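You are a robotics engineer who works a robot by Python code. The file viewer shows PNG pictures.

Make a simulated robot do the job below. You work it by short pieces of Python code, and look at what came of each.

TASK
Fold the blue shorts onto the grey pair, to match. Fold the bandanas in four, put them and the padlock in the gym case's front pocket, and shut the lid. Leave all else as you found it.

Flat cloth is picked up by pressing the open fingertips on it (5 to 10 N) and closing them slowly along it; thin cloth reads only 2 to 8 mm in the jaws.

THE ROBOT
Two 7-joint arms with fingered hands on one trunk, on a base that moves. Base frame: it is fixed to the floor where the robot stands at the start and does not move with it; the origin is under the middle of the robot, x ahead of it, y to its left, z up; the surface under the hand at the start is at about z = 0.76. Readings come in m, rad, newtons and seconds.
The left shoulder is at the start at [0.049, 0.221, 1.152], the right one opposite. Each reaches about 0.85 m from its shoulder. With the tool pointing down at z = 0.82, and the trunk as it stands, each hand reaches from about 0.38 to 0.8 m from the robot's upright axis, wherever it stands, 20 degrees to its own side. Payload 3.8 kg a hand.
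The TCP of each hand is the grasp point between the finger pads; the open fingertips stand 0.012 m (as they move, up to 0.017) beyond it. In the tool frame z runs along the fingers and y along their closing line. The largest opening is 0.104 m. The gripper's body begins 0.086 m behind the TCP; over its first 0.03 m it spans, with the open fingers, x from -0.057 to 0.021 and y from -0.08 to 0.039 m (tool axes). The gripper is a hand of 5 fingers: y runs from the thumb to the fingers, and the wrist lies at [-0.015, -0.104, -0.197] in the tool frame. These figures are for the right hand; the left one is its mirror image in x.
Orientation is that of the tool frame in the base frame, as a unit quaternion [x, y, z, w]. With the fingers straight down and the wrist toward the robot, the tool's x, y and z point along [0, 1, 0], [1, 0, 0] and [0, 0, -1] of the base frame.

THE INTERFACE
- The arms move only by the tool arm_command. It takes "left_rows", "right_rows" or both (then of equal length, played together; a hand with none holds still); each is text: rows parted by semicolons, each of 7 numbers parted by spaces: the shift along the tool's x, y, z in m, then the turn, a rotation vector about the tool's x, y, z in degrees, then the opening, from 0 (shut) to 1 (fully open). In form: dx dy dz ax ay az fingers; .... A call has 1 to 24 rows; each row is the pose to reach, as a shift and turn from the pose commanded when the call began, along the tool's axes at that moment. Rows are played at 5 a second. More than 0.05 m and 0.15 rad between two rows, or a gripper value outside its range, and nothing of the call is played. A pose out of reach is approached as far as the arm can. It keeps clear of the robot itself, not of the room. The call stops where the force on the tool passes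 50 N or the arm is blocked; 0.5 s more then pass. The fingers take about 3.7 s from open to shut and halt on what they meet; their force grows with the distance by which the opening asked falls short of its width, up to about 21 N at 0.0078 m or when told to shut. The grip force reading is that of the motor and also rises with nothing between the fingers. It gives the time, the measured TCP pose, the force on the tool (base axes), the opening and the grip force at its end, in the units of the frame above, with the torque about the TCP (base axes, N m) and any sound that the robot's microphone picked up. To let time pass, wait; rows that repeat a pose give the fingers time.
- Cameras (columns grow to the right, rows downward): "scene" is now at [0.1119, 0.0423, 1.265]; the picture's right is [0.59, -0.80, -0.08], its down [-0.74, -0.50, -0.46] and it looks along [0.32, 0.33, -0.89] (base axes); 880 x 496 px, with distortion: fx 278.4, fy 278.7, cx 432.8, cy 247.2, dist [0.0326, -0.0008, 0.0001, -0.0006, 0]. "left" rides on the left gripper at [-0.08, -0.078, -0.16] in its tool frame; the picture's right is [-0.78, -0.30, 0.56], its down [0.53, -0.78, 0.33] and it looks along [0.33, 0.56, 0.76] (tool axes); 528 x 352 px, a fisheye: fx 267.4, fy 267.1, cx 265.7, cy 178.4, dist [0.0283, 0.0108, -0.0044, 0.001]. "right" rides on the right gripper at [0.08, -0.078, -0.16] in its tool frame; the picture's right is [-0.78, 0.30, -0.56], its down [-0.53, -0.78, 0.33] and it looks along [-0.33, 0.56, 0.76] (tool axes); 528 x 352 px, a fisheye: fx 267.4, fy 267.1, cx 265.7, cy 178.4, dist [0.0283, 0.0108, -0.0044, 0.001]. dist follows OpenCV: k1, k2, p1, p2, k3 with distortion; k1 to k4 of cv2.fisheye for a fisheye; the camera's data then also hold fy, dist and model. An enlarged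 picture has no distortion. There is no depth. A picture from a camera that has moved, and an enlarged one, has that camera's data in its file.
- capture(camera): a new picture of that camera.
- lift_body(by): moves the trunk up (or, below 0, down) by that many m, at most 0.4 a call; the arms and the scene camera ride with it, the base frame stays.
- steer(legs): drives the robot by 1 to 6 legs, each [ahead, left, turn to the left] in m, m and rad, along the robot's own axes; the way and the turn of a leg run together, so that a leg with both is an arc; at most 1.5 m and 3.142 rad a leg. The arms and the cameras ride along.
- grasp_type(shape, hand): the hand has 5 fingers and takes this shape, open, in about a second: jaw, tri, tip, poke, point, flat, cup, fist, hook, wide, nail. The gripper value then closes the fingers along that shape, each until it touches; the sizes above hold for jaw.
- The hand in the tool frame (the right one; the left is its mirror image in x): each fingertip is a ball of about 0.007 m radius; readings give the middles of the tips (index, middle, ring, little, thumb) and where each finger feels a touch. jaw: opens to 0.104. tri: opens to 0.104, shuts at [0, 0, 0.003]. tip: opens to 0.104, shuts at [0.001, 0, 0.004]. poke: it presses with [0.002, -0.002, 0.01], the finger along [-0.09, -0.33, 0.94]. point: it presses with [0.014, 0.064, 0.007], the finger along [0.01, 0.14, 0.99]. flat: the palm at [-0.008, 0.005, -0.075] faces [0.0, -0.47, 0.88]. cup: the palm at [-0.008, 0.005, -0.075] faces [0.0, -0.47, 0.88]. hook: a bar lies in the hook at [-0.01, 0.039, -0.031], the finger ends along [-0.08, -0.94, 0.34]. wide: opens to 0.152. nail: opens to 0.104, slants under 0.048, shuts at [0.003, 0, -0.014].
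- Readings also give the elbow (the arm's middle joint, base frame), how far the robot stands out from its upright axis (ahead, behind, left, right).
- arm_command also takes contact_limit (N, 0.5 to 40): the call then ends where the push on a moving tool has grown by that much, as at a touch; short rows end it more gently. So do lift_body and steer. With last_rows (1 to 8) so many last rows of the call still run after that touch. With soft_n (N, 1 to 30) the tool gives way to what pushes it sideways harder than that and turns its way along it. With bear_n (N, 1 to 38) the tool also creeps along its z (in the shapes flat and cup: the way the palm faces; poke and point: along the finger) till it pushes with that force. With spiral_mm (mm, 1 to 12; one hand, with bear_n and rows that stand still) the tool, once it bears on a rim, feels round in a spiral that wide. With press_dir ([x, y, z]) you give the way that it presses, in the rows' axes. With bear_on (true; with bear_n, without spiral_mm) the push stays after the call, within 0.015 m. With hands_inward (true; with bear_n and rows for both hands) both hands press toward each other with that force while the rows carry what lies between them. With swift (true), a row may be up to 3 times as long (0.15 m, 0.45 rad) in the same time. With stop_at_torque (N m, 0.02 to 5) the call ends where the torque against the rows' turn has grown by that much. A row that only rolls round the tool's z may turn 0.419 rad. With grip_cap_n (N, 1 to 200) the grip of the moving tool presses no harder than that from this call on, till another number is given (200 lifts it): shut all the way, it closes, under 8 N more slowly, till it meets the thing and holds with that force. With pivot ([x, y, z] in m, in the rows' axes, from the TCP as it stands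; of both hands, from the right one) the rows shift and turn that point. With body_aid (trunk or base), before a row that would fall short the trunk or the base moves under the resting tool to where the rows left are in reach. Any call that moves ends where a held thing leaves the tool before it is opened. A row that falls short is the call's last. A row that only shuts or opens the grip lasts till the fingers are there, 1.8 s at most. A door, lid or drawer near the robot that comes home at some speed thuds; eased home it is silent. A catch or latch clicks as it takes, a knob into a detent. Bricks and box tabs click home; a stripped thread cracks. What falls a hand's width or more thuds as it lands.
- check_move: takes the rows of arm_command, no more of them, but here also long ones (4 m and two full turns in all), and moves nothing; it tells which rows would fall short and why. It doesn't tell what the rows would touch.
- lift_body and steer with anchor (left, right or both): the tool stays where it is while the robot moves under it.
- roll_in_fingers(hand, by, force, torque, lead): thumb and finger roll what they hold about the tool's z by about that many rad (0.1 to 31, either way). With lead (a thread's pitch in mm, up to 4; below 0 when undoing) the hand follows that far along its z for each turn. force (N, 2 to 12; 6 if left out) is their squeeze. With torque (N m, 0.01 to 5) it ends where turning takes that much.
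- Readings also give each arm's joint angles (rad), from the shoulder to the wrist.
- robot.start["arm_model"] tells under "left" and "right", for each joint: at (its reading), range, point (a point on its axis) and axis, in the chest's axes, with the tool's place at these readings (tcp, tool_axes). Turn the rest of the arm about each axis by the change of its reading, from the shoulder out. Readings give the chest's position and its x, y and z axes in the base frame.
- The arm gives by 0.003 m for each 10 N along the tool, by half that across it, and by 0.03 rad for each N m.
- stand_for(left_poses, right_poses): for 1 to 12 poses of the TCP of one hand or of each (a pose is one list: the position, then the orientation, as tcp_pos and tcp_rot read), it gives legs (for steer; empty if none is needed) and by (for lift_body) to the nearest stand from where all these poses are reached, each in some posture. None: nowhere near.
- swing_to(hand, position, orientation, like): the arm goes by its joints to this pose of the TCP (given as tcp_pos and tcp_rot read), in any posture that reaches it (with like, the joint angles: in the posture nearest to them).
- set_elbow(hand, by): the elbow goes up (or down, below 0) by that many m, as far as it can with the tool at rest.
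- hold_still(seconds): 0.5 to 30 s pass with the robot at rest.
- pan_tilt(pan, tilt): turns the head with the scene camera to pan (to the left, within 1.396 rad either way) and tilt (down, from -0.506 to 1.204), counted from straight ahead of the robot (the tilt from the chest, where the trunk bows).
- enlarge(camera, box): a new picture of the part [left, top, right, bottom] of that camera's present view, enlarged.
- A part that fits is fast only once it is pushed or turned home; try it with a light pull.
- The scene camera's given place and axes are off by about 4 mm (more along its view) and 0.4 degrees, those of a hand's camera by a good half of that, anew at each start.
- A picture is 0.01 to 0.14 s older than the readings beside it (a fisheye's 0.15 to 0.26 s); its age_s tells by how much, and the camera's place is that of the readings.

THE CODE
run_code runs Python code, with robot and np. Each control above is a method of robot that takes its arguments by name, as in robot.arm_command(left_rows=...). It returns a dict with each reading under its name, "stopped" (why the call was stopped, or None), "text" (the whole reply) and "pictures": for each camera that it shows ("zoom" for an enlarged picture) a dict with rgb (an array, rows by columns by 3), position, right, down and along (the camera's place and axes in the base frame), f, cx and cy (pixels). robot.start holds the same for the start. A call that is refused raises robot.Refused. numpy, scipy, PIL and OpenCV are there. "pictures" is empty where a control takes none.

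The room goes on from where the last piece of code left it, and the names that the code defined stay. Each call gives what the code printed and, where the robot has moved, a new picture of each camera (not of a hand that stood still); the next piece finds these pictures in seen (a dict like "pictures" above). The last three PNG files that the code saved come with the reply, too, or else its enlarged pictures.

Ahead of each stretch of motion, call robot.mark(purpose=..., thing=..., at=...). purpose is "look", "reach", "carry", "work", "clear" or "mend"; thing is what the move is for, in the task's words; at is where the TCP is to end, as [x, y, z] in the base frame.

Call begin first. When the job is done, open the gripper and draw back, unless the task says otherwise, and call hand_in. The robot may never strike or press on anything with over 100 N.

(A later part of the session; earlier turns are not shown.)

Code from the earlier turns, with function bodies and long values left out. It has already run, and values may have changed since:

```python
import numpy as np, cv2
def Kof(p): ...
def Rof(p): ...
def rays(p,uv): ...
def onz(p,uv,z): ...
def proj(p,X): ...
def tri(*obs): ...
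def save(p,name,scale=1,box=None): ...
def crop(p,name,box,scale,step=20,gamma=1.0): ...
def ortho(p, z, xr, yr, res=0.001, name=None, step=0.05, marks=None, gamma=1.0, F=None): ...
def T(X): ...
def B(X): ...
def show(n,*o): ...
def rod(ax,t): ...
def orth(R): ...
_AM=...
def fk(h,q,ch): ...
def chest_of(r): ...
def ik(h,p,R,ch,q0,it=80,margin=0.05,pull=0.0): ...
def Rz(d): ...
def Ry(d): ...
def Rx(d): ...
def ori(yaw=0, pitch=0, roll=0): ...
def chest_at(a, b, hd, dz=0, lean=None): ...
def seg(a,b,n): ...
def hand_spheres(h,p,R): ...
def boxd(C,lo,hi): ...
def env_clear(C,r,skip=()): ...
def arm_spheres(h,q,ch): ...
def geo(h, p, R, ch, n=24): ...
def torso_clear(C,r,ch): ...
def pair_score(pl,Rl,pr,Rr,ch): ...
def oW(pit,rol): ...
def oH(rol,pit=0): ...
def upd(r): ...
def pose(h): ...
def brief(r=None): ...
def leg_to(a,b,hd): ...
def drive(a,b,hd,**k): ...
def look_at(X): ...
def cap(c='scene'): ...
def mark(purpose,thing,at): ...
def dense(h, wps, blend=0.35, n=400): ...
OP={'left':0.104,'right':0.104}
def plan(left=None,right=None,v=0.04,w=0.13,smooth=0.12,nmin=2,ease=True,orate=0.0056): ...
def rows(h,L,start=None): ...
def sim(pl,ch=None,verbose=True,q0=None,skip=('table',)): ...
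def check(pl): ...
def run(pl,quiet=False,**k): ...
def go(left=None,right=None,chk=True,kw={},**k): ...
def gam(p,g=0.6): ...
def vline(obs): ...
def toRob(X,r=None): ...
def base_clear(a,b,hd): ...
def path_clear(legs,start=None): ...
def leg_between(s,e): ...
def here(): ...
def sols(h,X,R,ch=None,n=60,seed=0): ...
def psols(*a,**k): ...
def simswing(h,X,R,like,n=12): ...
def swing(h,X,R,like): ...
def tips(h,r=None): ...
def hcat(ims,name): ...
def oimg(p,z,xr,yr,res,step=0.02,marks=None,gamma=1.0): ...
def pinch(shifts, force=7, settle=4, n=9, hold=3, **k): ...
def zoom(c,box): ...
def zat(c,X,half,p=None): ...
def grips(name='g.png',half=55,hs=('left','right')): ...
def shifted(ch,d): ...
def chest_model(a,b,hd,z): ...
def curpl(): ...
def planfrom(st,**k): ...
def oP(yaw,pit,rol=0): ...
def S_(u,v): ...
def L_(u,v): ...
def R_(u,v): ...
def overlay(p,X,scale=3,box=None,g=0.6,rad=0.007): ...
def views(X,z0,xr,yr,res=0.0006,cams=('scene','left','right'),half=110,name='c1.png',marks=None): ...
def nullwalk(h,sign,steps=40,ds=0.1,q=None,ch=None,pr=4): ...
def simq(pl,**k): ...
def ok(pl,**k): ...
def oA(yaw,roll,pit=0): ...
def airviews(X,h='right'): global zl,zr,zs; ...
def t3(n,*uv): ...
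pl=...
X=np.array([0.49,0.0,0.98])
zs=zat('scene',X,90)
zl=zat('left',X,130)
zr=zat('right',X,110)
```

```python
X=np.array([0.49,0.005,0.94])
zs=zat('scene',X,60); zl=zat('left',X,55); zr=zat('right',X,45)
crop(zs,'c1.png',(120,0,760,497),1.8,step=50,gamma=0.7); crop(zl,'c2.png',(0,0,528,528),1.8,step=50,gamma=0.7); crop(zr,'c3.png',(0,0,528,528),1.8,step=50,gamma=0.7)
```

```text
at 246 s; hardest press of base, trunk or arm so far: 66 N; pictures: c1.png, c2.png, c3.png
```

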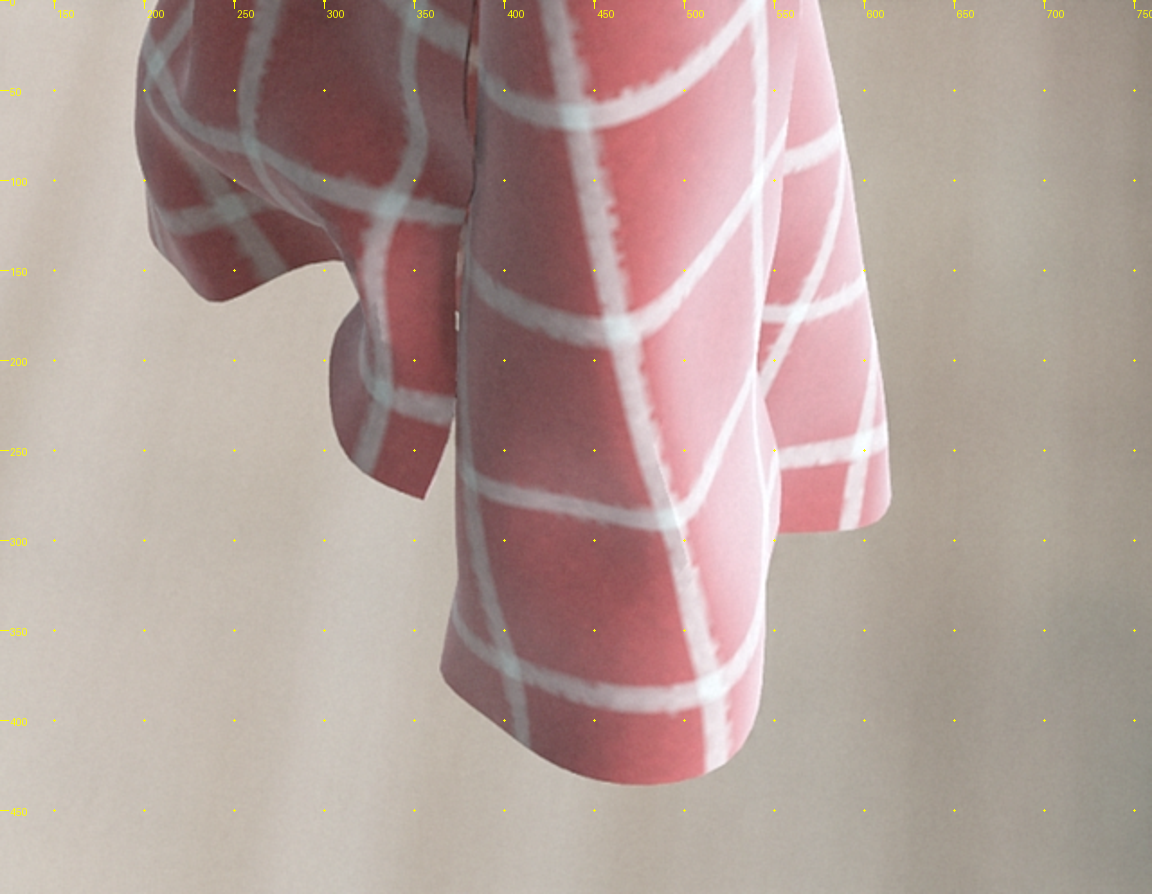

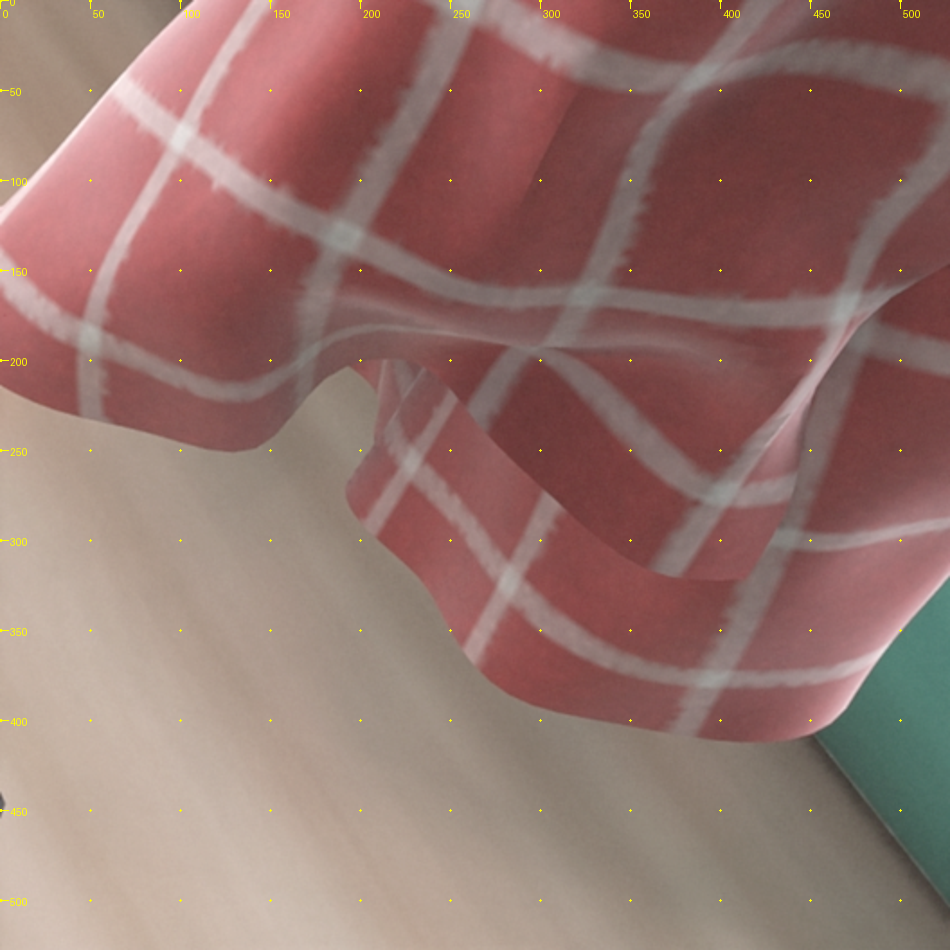

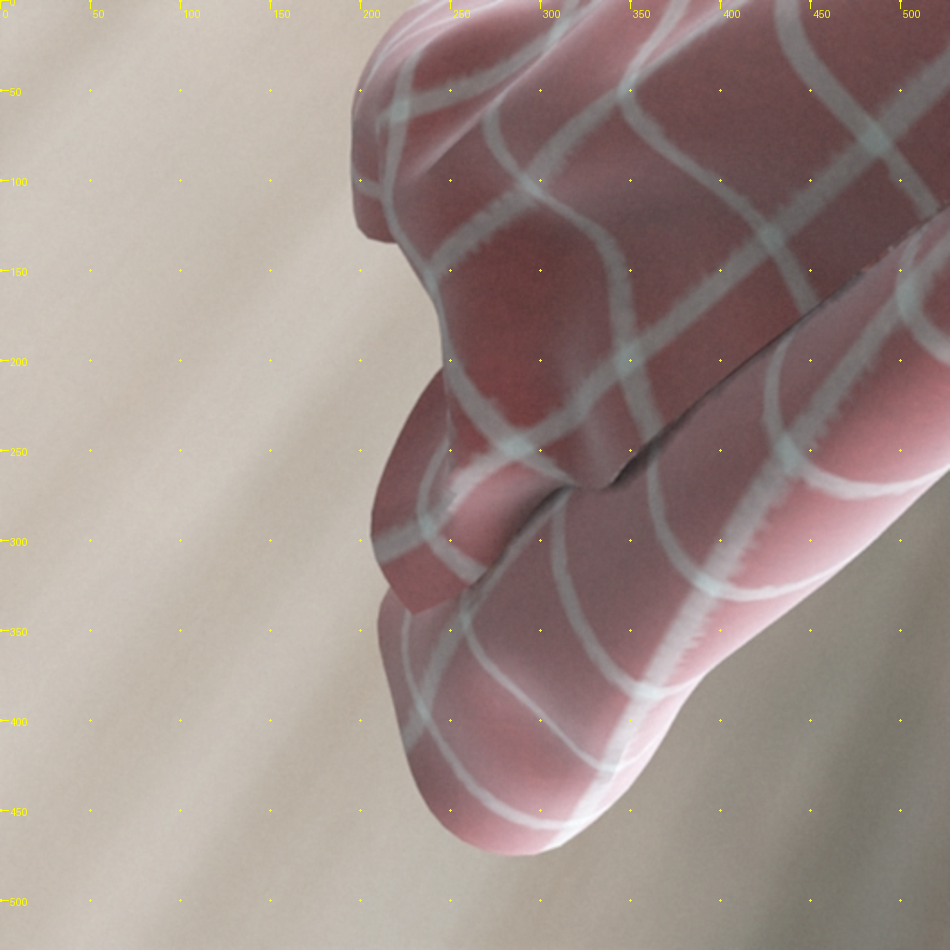

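```python
F={}
F['tip']=t3('tip',(355,277),(414,320),(229,341))
F['x11']=t3('x11',(332,219),(400,273),(236,291))
F['e_low1']=t3('low edge 1',(322,259),(368,316),(210,309))
F['e_up1']=t3('up edge 1',(372,228),(440,272),(267,319))
F['x12']=t3('x12',(335,113),(470,170),(285,247))
F['x22']=t3('x22',(260,84),(325,165),(240,152))
F['eup2']=t3('up edge 2',(378,120),(503,158),(315,269))
F['lobe1']=t3('lobe1',(403,373),(393,377),(235,398))
F['lobe2']=t3('lobe2',(382,268),(437,299),(257,342))
F['lobe3']=t3('lobe3',(514,383),None,(318,457))
F['lobe4']=t3('lobe4',(493,288),None,(338,426))
print(tips('left'))
```

```text
tip [0.4444 0.0166 0.9898] [0.0047, 0.0021, 0.006]
x11 [0.4535 0.0235 1.0016] [0.0046, 0.0017, 0.0057]
low edge 1 [0.45   0.0261 0.988 ] [0.0049, 0.0021, 0.0062]
up edge 1 [0.4504 0.0126 1.0026] [0.0046, 0.0026, 0.0061]
x12 [0.461  0.0223 1.0347] [0.0045, 0.0016, 0.0055]
x22 [0.4778 0.0454 1.0239] [0.0046, 0.0015, 0.0055]
up edge 2 [0.4599 0.0119 1.0351] [0.0039, 0.0011, 0.0046]
lobe1 [0.4373 0.0034 0.9596] [0.0053, 0.0022, 0.0069]
lobe2 [0.446  0.0098 0.9933] [0.0045, 0.0019, 0.0057]
lobe3 [ 0.4301 -0.0261  0.9753] [0.0052, 0.0052]
lobe4 [ 0.4349 -0.02    1.0077] [0.0048, 0.0048]
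[[0.5071 0.1491 1.0322]
 [0.5096 0.1599 1.0199]
 [0.5125 0.1731 1.0098]
 [0.5174 0.1905 1.006 ]
 [0.4604 0.1623 1.0276]]
at 246 s; hardest press of base, trunk or arm so far: 66 N; pictures: none, as the robot has not moved
```

```python
X=np.array([0.50,-0.02,1.10])
a=zat('scene',X,190); b=zat('left',X,200); c=zat('right',T(pose('right')[0]),90)
d=zat('scene',T(pose('right')[0]),60)
crop(a,'c1.png',(180,0,700,497),2.0,step=50,gamma=0.7); save(gam(cap('left'),0.7),'c2.png') if False else None
hcat([gam(cap('left'),0.7),gam(cap('right'),0.7)],'c2.png')
hcat([gam(c,0.7),gam(d,0.7)],'c3.png')
```

```text
at 246 s; hardest press of base, trunk or arm so far: 66 N; pictures: c1.png, c2.png, c3.png
```

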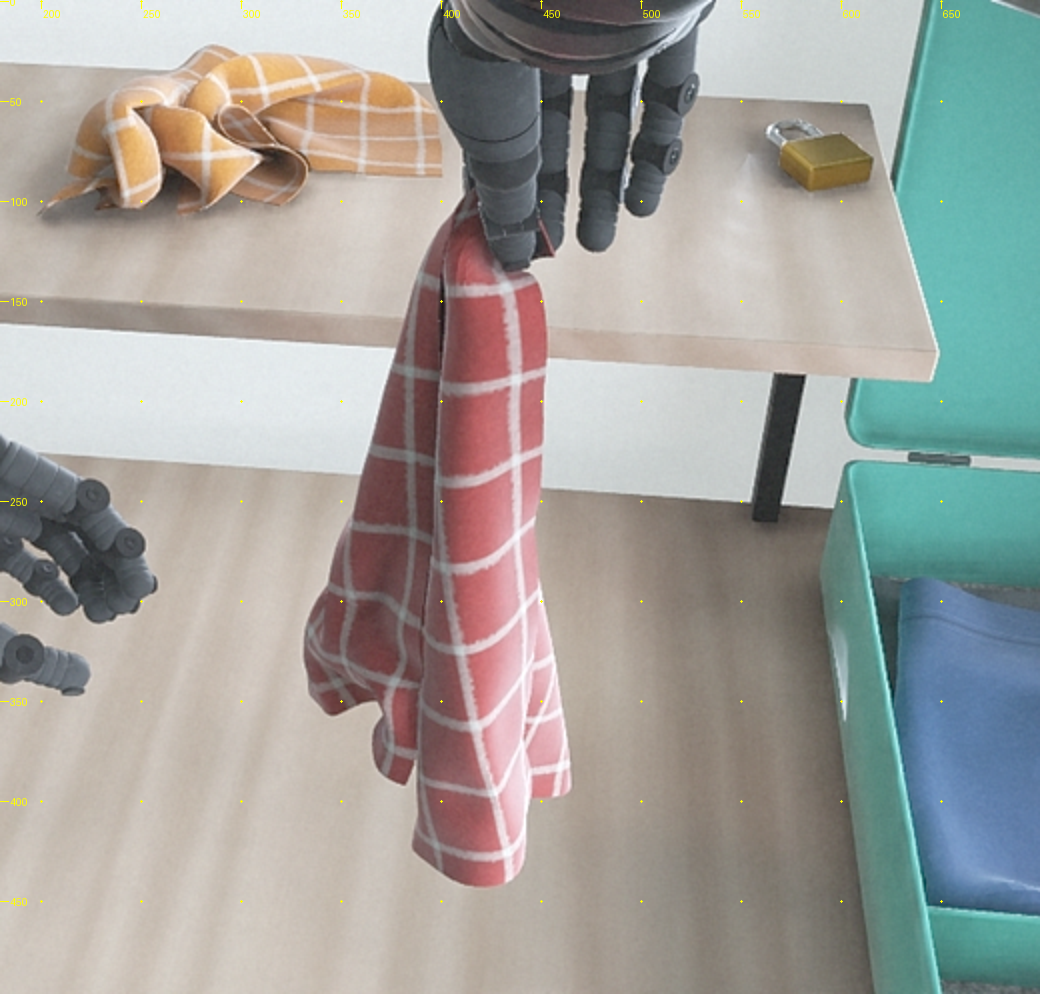

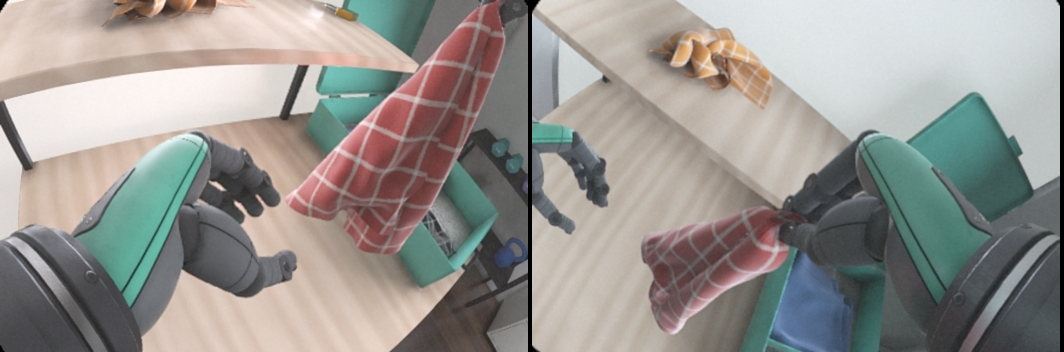

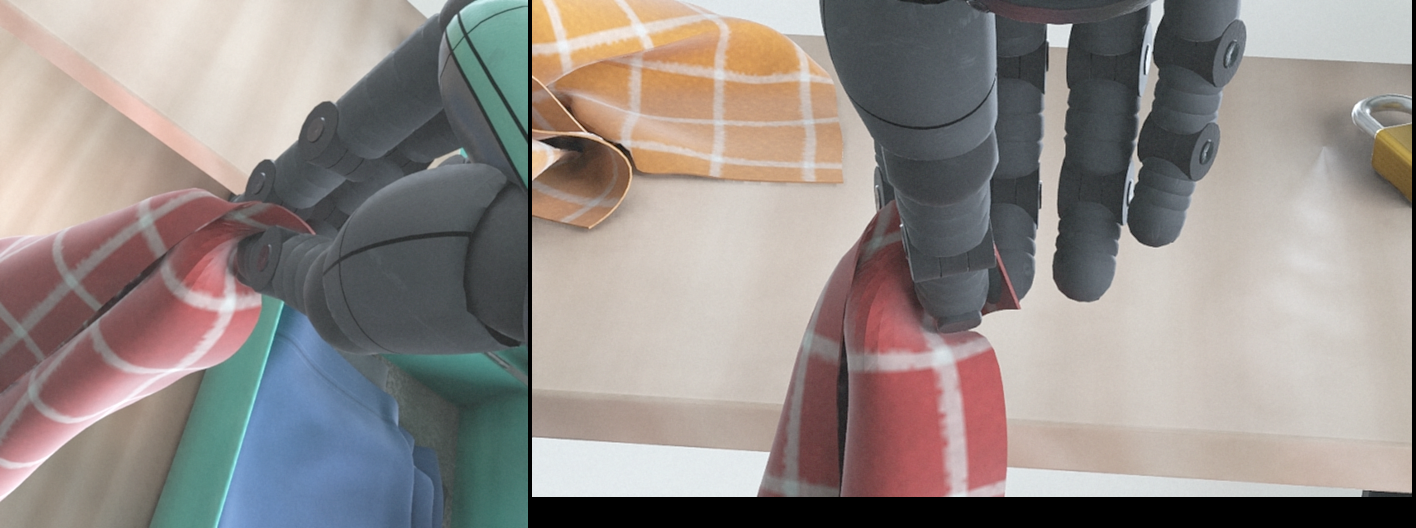

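```python
print(_AM['left']['rng'].round(2).tolist()); print(_AM['right']['rng'].round(2).tolist())
for X in ([0.50,-0.04,1.22],[0.47,-0.10,1.20]):
  for yaw,rol,pit in [(0,-30,0),(0,-45,0),(-30,-30,0),(-45,-30,0),(-45,0,0),(-60,0,0),(-75,0,0),(-60,-30,0),(0,-45,-20),(-30,-45,0)]:
    pl=plan(right=[(X,oA(yaw,rol,pit),0.0)])
    print(X,yaw,rol,pit,end=' '); q=sim(pl)
```

```text
[[-1.15, 2.97], [-0.4, 2.57], [-2.57, 2.57], [0.03, 2.51], [-2.86, 2.86], [-2.01, 2.01], [-3.0, 3.0]]
[[-1.15, 2.97], [-0.4, 2.57], [-2.57, 2.57], [0.03, 2.51], [-2.86, 2.86], [-2.01, 2.01], [-3.0, 3.0]]
[0.5, -0.04, 1.22] 0 -30 0 6 rows {'right env': (0.165, 'shelf', 0.0), 'right err': (-0.0001, 0.0), 'right torso': (0.067, 5.0), 'arms': (0.122, 5.0)} {'right': array([ 1.86,  0.08, -1.53,  1.54,  1.07, -1.96,  1.1 ])}
[0.5, -0.04, 1.22] 0 -45 0 9 rows {'right env': (0.164, 'shelf', 0.0), 'right err': (-0.0, 0.0), 'right torso': (0.04, 8.0), 'arms': (0.079, 8.0)} {'right': array([ 2.01, -0.08, -1.76,  1.4 ,  1.19, -1.96,  1.02])}
[0.5, -0.04, 1.22] -30 -30 0 9 rows {'right env': (0.164, 'shelf', 0.0), 'right err': (-0.0001, 8.0), 'right torso': (0.024, 8.0), 'arms': (0.13, 7.0)} {'right': array([ 2.11, -0.17, -1.91,  1.13,  1.58, -1.96,  1.42])}
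[0.5, -0.04, 1.22] -45 -30 0 11 rows {'right env': (0.164, 'shelf', 0.0), 'right err': (-0.0001, 9.0), 'right torso': (0.002, 10.0), 'arms': (0.147, 6.0)} {'right': array([ 2.19, -0.34, -2.19,  0.88,  1.92, -1.96,  1.48])}
[0.5, -0.04, 1.22] -45 0 0 10 rows {'right env': (0.164, 'shelf', 0.0), 'right err': (-0.0, 0.0), 'right torso': (0.071, 8.0), 'arms': (0.184, 3.0)} {'right': array([ 1.95,  0.14, -1.59,  1.51,  1.34, -1.96,  2.03])}
[0.5, -0.04, 1.22] -60 0 0 12 rows {'right env': (0.164, 'shelf', 0.0), 'right err': (-0.0, 0.0), 'right torso': (0.053, 11.0), 'arms': (0.181, 3.0)} {'right': array([ 2.06,  0.04, -1.74,  1.36,  1.56, -1.96,  2.23])}
[0.5, -0.04, 1.22] -75 0 0 14 rows {'right env': (0.164, 'shelf', 0.0), 'right err': (-0.0, 0.0), 'right torso': (0.034, 13.0), 'arms': (0.178, 4.0)} {'right': array([ 2.15, -0.07, -1.91,  1.2 ,  1.79, -1.96,  2.39])}
[0.5, -0.04, 1.22] -60 -30 0 13 rows {'right env': (0.164, 'shelf', 0.0), 'right err': (-0.0233, 12.0), 'right torso': (-0.001, 11.0), 'arms': (0.157, 6.0)} {'right': array([ 2.24, -0.35, -2.36,  0.87,  2.18, -1.96,  1.63])}
[0.5, -0.04, 1.22] 0 -45 -20 10 rows {'right env': (0.158, 'shelf', 9.0), 'right err': (-0.0001, 9.0), 'right torso': (0.013, 9.0), 'arms': (0.091, 9.0)} {'right': array([ 2.08, -0.28, -1.98,  0.95,  1.6 , -1.96,  0.87])}
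[0.5, -0.04, 1.22] -30 -45 0 11 rows {'right env': (0.164, 'shelf', 0.0), 'right err': (-0.0141, 10.0), 'right torso': (0.001, 9.0), 'arms': (0.101, 8.0)} {'right': array([ 2.18, -0.35, -2.18,  0.96,  1.76, -1.96,  1.19])}
[0.47, -0.1, 1.2] 0 -30 0 6 rows {'right env': (0.165, 'shelf', 0.0), 'right err': (-0.0001, 0.0), 'right torso': (0.095, 5.0), 'arms': (0.161, 5.0)} {'right': array([ 1.88,  0.31, -1.58,  1.84,  1.12, -1.96,  1.21])}
[0.47, -0.1, 1.2] 0 -45 0 9 rows {'right env': (0.164, 'shelf', 0.0), 'right err': (-0.0, 0.0), 'right torso': (0.066, 8.0), 'arms': (0.126, 8.0)} {'right': array([ 2.05,  0.13, -1.81,  1.74,  1.23, -1.96,  1.16])}
[0.47, -0.1, 1.2] -30 -30 0 9 rows {'right env': (0.164, 'shelf', 0.0), 'right err': (-0.0, 0.0), 'right torso': (0.057, 8.0), 'arms': (0.151, 8.0)} {'right': array([ 2.13,  0.09, -1.89,  1.52,  1.57, -1.96,  1.58])}
[0.47, -0.1, 1.2] -45 -30 0 11 rows {'right env': (0.164, 'shelf', 0.0), 'right err': (-0.0, 0.0), 'right torso': (0.038, 10.0), 'arms': (0.16, 6.0)} {'right': array([ 2.2 , -0.03, -2.05,  1.34,  1.81, -1.96,  1.69])}
[0.47, -0.1, 1.2] -45 0 0 10 rows {'right env': (0.164, 'shelf', 0.0), 'right err': (-0.0, 0.0), 'right torso': (0.101, 7.0), 'arms': (0.192, 1.0)} {'right': array([ 1.94,  0.37, -1.6 ,  1.82,  1.36, -1.96,  2.12])}
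[0.47, -0.1, 1.2] -60 0 0 12 rows {'right env': (0.164, 'shelf', 0.0), 'right err': (-0.0, 0.0), 'right torso': (0.085, 10.0), 'arms': (0.189, 2.0)} {'right': array([ 2.05,  0.28, -1.74,  1.7 ,  1.55, -1.96,  2.34])}
[0.47, -0.1, 1.2] -75 0 0 14 rows {'right env': (0.164, 'shelf', 0.0), 'right err': (-0.0002, 12.0), 'right torso': (0.07, 12.0), 'arms': (0.186, 3.0)} {'right': array([ 2.14,  0.18, -1.86,  1.57,  1.75, -1.96,  2.52])}
[0.47, -0.1, 1.2] -60 -30 0 13 rows {'right env': (0.164, 'shelf', 0.0), 'right err': (-0.0002, 3.0), 'right torso': (0.02, 12.0), 'arms': (0.166, 5.0)} {'right': array([ 2.26, -0.15, -2.25,  1.17,  2.08, -1.96,  1.77])}
[0.47, -0.1, 1.2] 0 -45 -20 10 rows {'right env': (0.16, 'shelf', 9.0), 'right err': (-0.0, 0.0), 'right torso': (0.046, 9.0), 'arms': (0.12, 9.0)} {'right': array([ 2.11, -0.01, -1.94,  1.39,  1.58, -1.96,  1.06])}
[0.47, -0.1, 1.2] -30 -45 0 11 rows {'right env': (0.164, 'shelf', 0.0), 'right err': (-0.0, 0.0), 'right torso': (0.021, 10.0), 'arms': (0.12, 8.0)} {'right': array([ 2.22, -0.15, -2.13,  1.32,  1.75, -1.96,  1.36])}
at 246 s; hardest press of base, trunk or arm so far: 66 N; pictures: none, as the robot has not moved
```

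```python
for X in ([0.44,0.03,0.98],[0.48,0.0,0.97],[0.50,0.05,0.97]):
  for yaw,rol in [(20,-60),(20,-80),(40,-60),(40,-80),(55,-60),(55,-80),(70,-70),(70,-90),(40,-100)]:
    pl=plan(left=[(X,oA(yaw,rol),0.035)])
    print(X,yaw,rol,end=' '); q=sim(pl)
```

```text
[0.44, 0.03, 0.98] 20 -60 6 rows {'left env': (0.088, 'shelf', 0.0), 'left err': (-0.0, 0.0), 'left torso': (0.111, 5.0), 'arms': (0.172, 2.0)} {'left': array([-0.33,  0.58, -0.23,  2.25,  0.4 , -0.55,  1.27])}
[0.44, 0.03, 0.98] 20 -80 8 rows {'left env': (0.086, 'shelf', 0.0), 'left err': (-0.0002, 4.0), 'left torso': (0.124, 7.0), 'arms': (0.192, 0.0)} {'left': array([-0.36,  0.63, -0.29,  2.08,  1.28, -0.07,  0.61])}
[0.44, 0.03, 0.98] 40 -60 10 rows {'left env': (0.085, 'shelf', 0.0), 'left err': (-0.0002, 6.0), 'left torso': (0.022, 9.0), 'arms': (0.166, 5.0)} {'left': array([-0.49,  0.13, -0.26,  2.32, -0.22, -0.65,  1.45])}
[0.44, 0.03, 0.98] 40 -80 11 rows {'left env': (0.085, 'shelf', 0.0), 'left err': (-0.0002, 7.0), 'left torso': (0.018, 10.0), 'arms': (0.19, 2.0)} {'left': array([-0.57,  0.02, -0.16,  2.16,  0.42, -0.15,  0.97])}
[0.44, 0.03, 0.98] 55 -60 12 rows {'left env': (0.085, 'shelf', 0.0), 'left err': (-0.0002, 6.0), 'left torso': (-0.042, 11.0), 'arms': (0.162, 5.0)} {'left': array([-0.58, -0.19, -0.34,  2.29, -0.72, -0.62,  1.64])}
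[0.44, 0.03, 0.98] 55 -80 12 rows {'left env': (0.085, 'shelf', 0.0), 'left err': (-0.0002, 11.0), 'left torso': (-0.051, 10.0), 'arms': (0.188, 3.0)} {'left': array([-0.68, -0.35, -0.19,  2.14, -0.57, -0.03,  1.65])}
[0.44, 0.03, 0.98] 70 -70 14 rows {'left env': (0.085, 'shelf', 0.0), 'left err': (-0.0002, 6.0), 'left torso': (-0.056, 12.0), 'arms': (0.173, 5.0)} {'left': array([-0.65, -0.35, -0.39,  2.14, -1.51, -0.52,  2.43])}
[0.44, 0.03, 0.98] 70 -90 15 rows {'left env': (0.085, 'shelf', 0.0), 'left err': (-0.0002, 4.0), 'left torso': (-0.058, 12.0), 'arms': (0.191, 2.0)} {'left': array([-0.63, -0.35, -0.29,  1.94,  0.69,  0.47,  0.46])}
[0.44, 0.03, 0.98] 40 -100 12 rows {'left env': (0.085, 'shelf', 0.0), 'left err': (-0.0002, 5.0), 'left torso': (-0.054, 11.0), 'arms': (0.193, 0.0)} {'left': array([-0.53, -0.31,  0.04,  1.91,  2.13, -0.52, -0.72])}
[0.48, 0.0, 0.97] 20 -60 6 rows {'left env': (0.086, 'shelf', 0.0), 'left err': (-0.0001, 3.0), 'left torso': (0.106, 5.0), 'arms': (0.157, 5.0)} {'left': array([-0.14,  0.48, -0.35,  2.11,  0.34, -0.59,  1.29])}
[0.48, 0.0, 0.97] 20 -80 8 rows {'left env': (0.085, 'shelf', 0.0), 'left err': (-0.0002, 5.0), 'left torso': (0.111, 7.0), 'arms': (0.191, 1.0)} {'left': array([-0.19,  0.5 , -0.36,  1.94,  1.03, -0.13,  0.8 ])}
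[0.48, 0.0, 0.97] 40 -60 10 rows {'left env': (0.085, 'shelf', 0.0), 'left err': (-0.0001, 0.0), 'left torso': (0.011, 9.0), 'arms': (0.152, 8.0)} {'left': array([-0.32,  0.08, -0.33,  2.17, -0.29, -0.67,  1.5 ])}
[0.48, 0.0, 0.97] 40 -80 11 rows {'left env': (0.085, 'shelf', 0.0), 'left err': (-0.0001, 2.0), 'left torso': (-0.005, 10.0), 'arms': (0.187, 3.0)} {'left': array([-0.43, -0.07, -0.2 ,  2.01,  0.3 , -0.17,  1.02])}
[0.48, 0.0, 0.97] 55 -60 12 rows {'left env': (0.085, 'shelf', 0.0), 'left err': (-0.0001, 0.0), 'left torso': (-0.042, 10.0), 'arms': (0.146, 9.0)} {'left': array([-0.41, -0.21, -0.37,  2.12, -0.8 , -0.67,  1.73])}
[0.48, 0.0, 0.97] 55 -80 12 rows {'left env': (0.085, 'shelf', 0.0), 'left err': (-0.0002, 2.0), 'left torso': (-0.058, 9.0), 'arms': (0.184, 3.0)} {'left': array([-0.51, -0.35, -0.22,  1.98, -1.38, -0.11,  2.44])}
[0.48, 0.0, 0.97] 70 -70 14 rows {'left env': (0.085, 'shelf', 0.0), 'left err': (-0.0002, 13.0), 'left torso': (-0.058, 10.0), 'arms': (0.166, 10.0)} {'left': array([-0.46, -0.35, -0.41,  1.97, -1.51, -0.62,  2.45])}
[0.48, 0.0, 0.97] 70 -90 15 rows {'left env': (0.085, 'shelf', 0.0), 'left err': (-0.0002, 4.0), 'left torso': (-0.058, 10.0), 'arms': (0.189, 3.0)} {'left': array([-0.45, -0.35, -0.32,  1.77,  0.83,  0.55,  0.33])}
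[0.48, 0.0, 0.97] 40 -100 12 rows {'left env': (0.085, 'shelf', 0.0), 'left err': (-0.0001, 0.0), 'left torso': (-0.058, 10.0), 'arms': (0.193, 0.0)} {'left': array([-0.39, -0.35,  0.02,  1.76,  2.13, -0.49, -0.79])}
[0.5, 0.05, 0.97] 20 -60 6 rows {'left env': (0.085, 'shelf', 0.0), 'left err': (-0.0001, 1.0), 'left torso': (0.132, 5.0), 'arms': (0.173, 5.0)} {'left': array([-0.11,  0.63, -0.29,  2.05,  0.55, -0.51,  1.23])}
[0.5, 0.05, 0.97] 20 -80 8 rows {'left env': (0.084, 'shelf', 0.0), 'left err': (-0.0001, 5.0), 'left torso': (0.129, 7.0), 'arms': (0.193, 0.0)} {'left': array([-0.16,  0.61, -0.31,  1.88,  1.7 , -0.15,  0.25])}
[0.5, 0.05, 0.97] 40 -60 10 rows {'left env': (0.084, 'shelf', 0.0), 'left err': (-0.0001, 0.0), 'left torso': (0.059, 9.0), 'arms': (0.159, 9.0)} {'left': array([-0.27,  0.2 , -0.22,  2.15, -0.1 , -0.67,  1.47])}
[0.5, 0.05, 0.97] 40 -80 11 rows {'left env': (0.084, 'shelf', 0.0), 'left err': (-0.0002, 7.0), 'left torso': (0.042, 10.0), 'arms': (0.192, 0.0)} {'left': array([-0.36,  0.06, -0.12,  1.99,  0.48, -0.19,  1.  ])}
[0.5, 0.05, 0.97] 55 -60 12 rows {'left env': (0.085, 'shelf', 0.0), 'left err': (-0.0001, 0.0), 'left torso': (-0.013, 11.0), 'arms': (0.146, 11.0)} {'left': array([-0.34, -0.1 , -0.26,  2.14, -0.58, -0.69,  1.65])}
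[0.5, 0.05, 0.97] 55 -80 12 rows {'left env': (0.085, 'shelf', 0.0), 'left err': (-0.0001, 2.0), 'left torso': (-0.058, 10.0), 'arms': (0.192, 2.0)} {'left': array([-0.44, -0.35, -0.07,  2.  ,  0.07, -0.1 ,  1.05])}
[0.5, 0.05, 0.97] 70 -70 14 rows {'left env': (0.085, 'shelf', 0.0), 'left err': (-0.0002, 2.0), 'left torso': (-0.058, 10.0), 'arms': (0.163, 13.0)} {'left': array([-0.42, -0.35, -0.26,  2.01, -1.29, -0.52,  2.27])}
[0.5, 0.05, 0.97] 70 -90 15 rows {'left env': (0.085, 'shelf', 0.0), 'left err': (-0.0002, 11.0), 'left torso': (-0.058, 11.0), 'arms': (0.192, 0.0)} {'left': array([-0.41, -0.35, -0.18,  1.81,  0.82,  0.41,  0.39])}
[0.5, 0.05, 0.97] 40 -100 12 rows {'left env': (0.084, 'shelf', 0.0), 'left err': (-0.0001, 0.0), 'left torso': (-0.034, 11.0), 'arms': (0.193, 0.0)} {'left': array([-0.32, -0.24,  0.09,  1.74,  2.13, -0.48, -0.66])}
at 246 s; hardest press of base, trunk or arm so far: 66 N; pictures: none, as the robot has not moved
```

```python
Rr=Rz(-63)@pose('right')[1]
pl=plan(left=[([0.45,0.115,1.0],oA(33,-68),0.035)],right=[([0.48,-0.06,1.21],Rr,0.0)],w=0.085)
if ok(pl):
    mark('reach','red bandana',[0.45,0.115,1.0]); run(pl)
    X=np.array([0.48,0.02,0.98]); airviews(X,'left')
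```

```text
16 rows {'left env': (0.084, 'shelf', 0.0), 'left err': (-0.0001, 6.0), 'left torso': (0.107, 15.0), 'right env': (0.164, 'shelf', 0.0), 'right err': (-0.0002, 14.0), 'right torso': (0.047, 15.0), 'arms': (0.18, 4.0)} {'left': array([-0.52,  0.43,  0.04,  2.28,  0.54, -0.43,  1.18]), 'right': array([ 2.16,  0.03, -1.86,  1.53,  1.57, -1.96,  2.31])}
check: every row is in reach
t 249.8 stopped: None
  left T [0.4501 0.1149 0.9996] z [ 0.5  -0.78 -0.38] y [ 0.84  0.55 -0.01] F [0.9 1.3 0.6] open 0.0357 grip 0.0 elbow [-0.06  0.29  1.05] q [-0.52  0.43  0.04  2.28  0.53 -0.44  1.19]
  right T [ 0.4797 -0.0599  1.2101] z [ 0.09 -0.16 -0.98] y [ 0.52 -0.83  0.18] F [ 0.3 -0.5  0.2] open 0.0 grip 21.8 elbow [ 0.3  -0.26  1.44] q [ 2.16  0.03 -1.86  1.53  1.57 -1.96  2.31]
  robot T [ 0.034 -0.063] hd -0.4 chest z 1.2903 lean 1.5
  > left joints allow a turn about the tool's z of: [5.585, -2.269]
  > right joints allow a turn about the tool's z of: [1.047, -4.014]
  > hardest press of base, trunk or arm so far: 66 N
  > stops so far: 2
[[0.4734 0.1231 1.0031]
 [0.4702 0.129  0.9879]
 [0.4652 0.1374 0.9741]
 [0.4579 0.1517 0.9649]
 [0.4311 0.0986 0.9982]]
[[109.0, 194.0], [95.0, 232.0], [150.0, 324.0]]
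[[19.0, 58.0], [-21.0, 82.0], [54.0, 208.0]]
[[-80.0, 555.0], [-97.0, 578.0], [119.0, 591.0]]
at 251 s; hardest press of base, trunk or arm so far: 66 N; pictures: scene, right, left, c1.png, c2.png, c3.png
```

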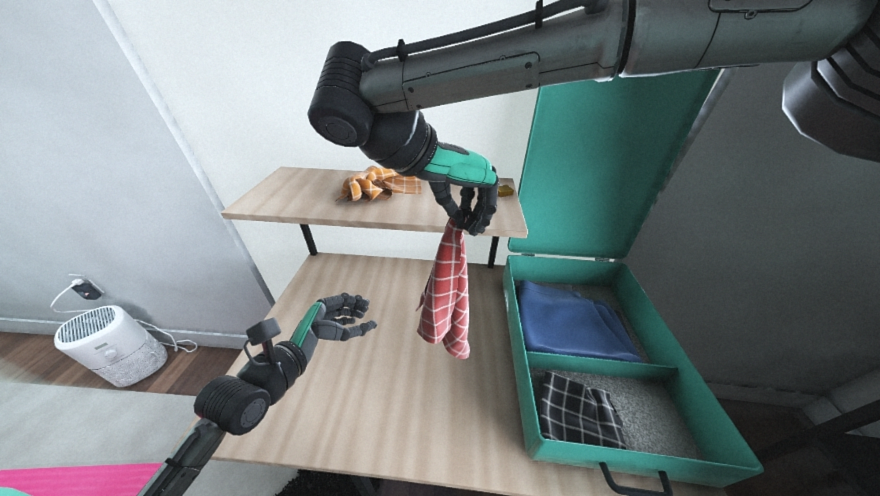

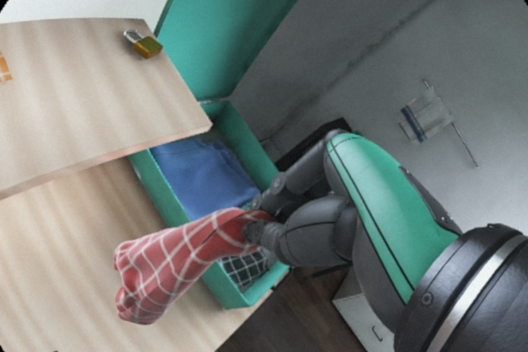

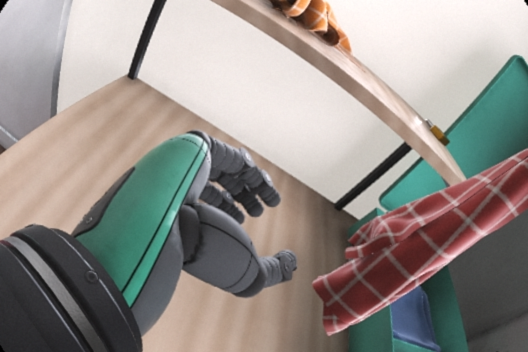

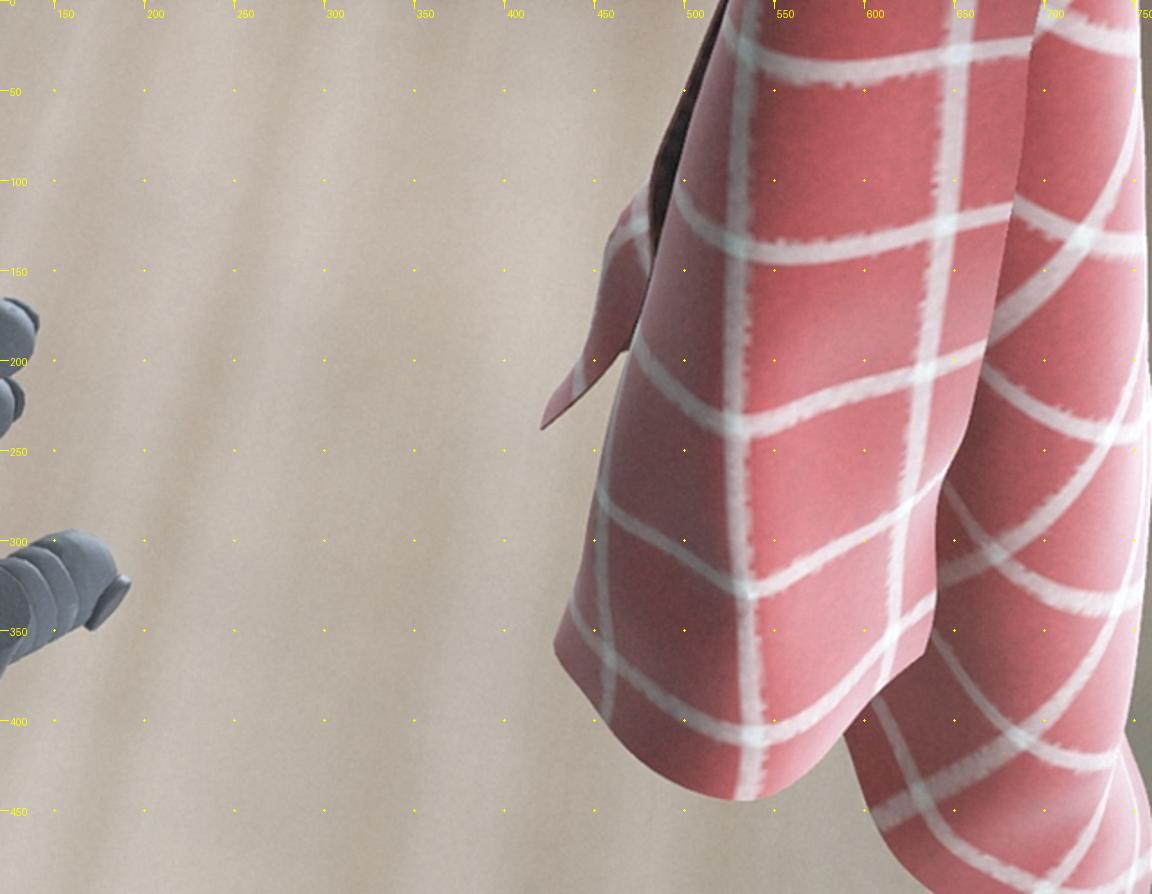

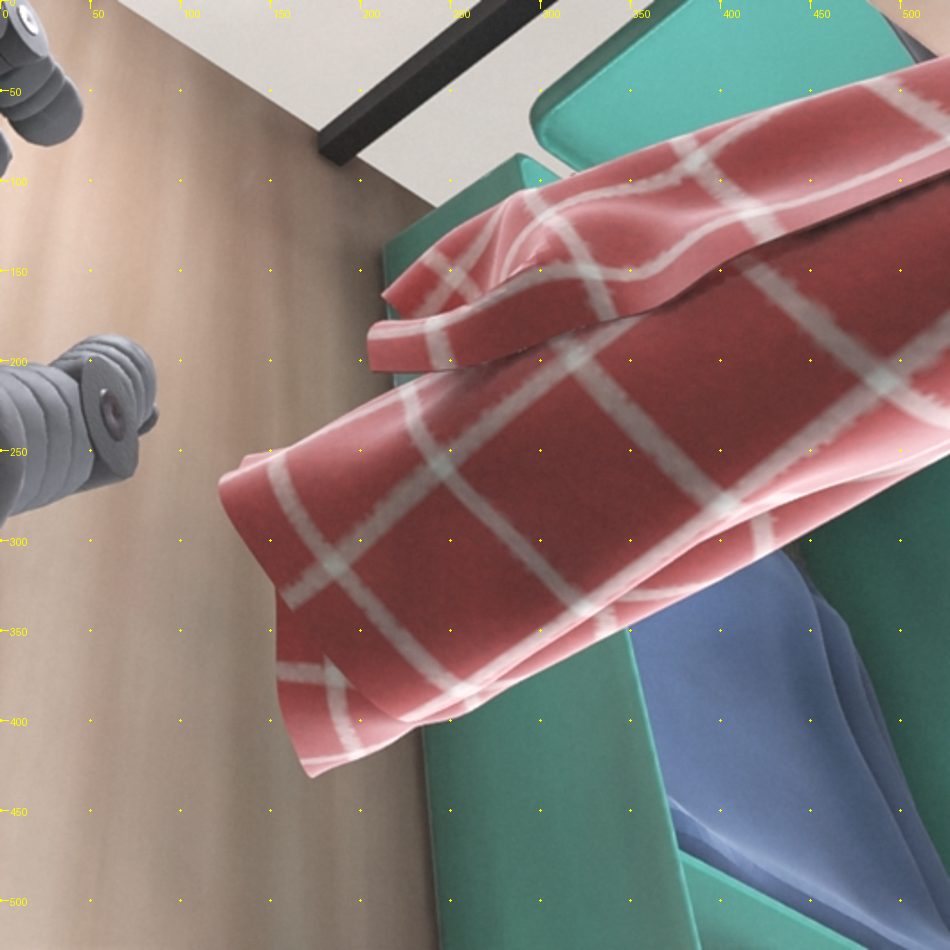

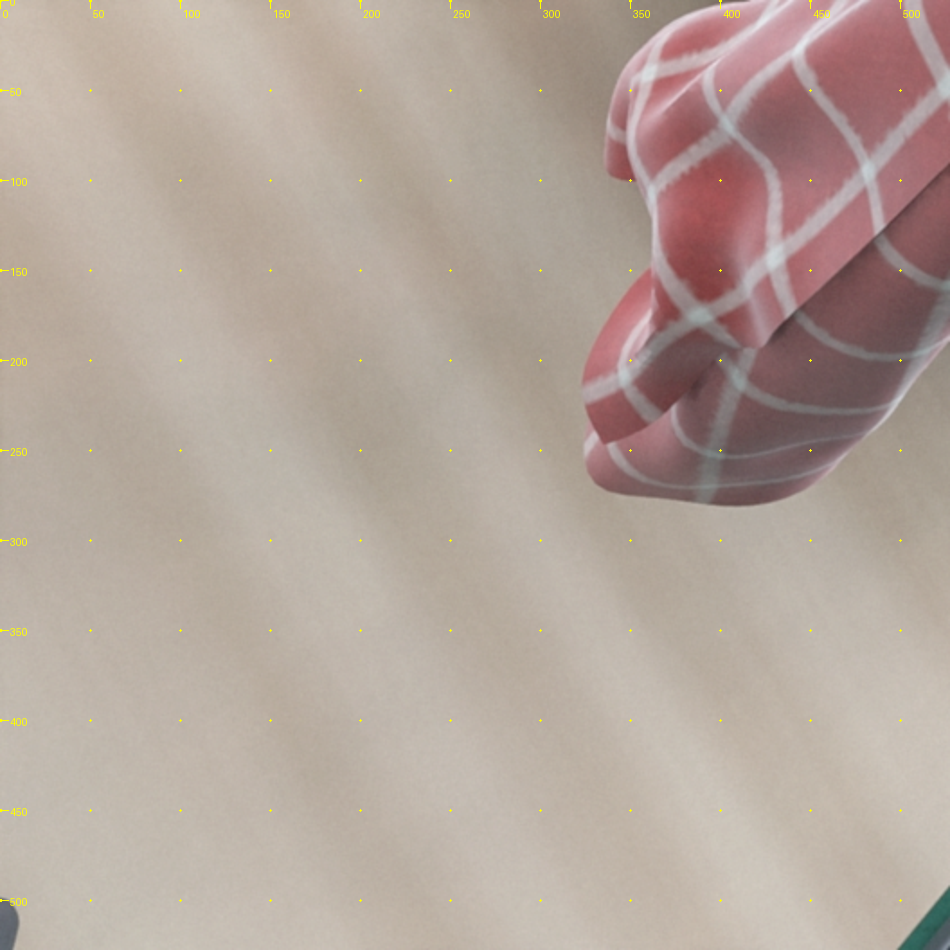

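```python
X=np.array([0.48,0.035,0.985])
zs=zat('scene',X,75); zl=zat('left',X,75); zr=zat('right',X+[0,-0.02,0],60)
crop(zs,'c1.png',(120,0,760,497),1.8,step=50,gamma=0.7); crop(zl,'c2.png',(0,0,528,528),1.8,step=50,gamma=0.7); crop(zr,'c3.png',(0,0,528,528),1.8,step=50,gamma=0.7)
tr=tips('left')
for p in (zs,zl,zr): print(proj(p,B(tr[[0,1,4]])).round(0).tolist(), T(p['position']).round(3))
```

```text
[[177.0, 213.0], [164.0, 248.0], [215.0, 333.0]] [ 0.131 -0.05   1.435]
[[16.0, 67.0], [-33.0, 95.0], [59.0, 248.0]] [0.322 0.171 1.135]
[[-69.0, 548.0], [-85.0, 570.0], [118.0, 582.0]] [0.493 0.073 1.353]
at 251 s; hardest press of base, trunk or arm so far: 66 N; pictures: c1.png, c2.png, c3.png
```

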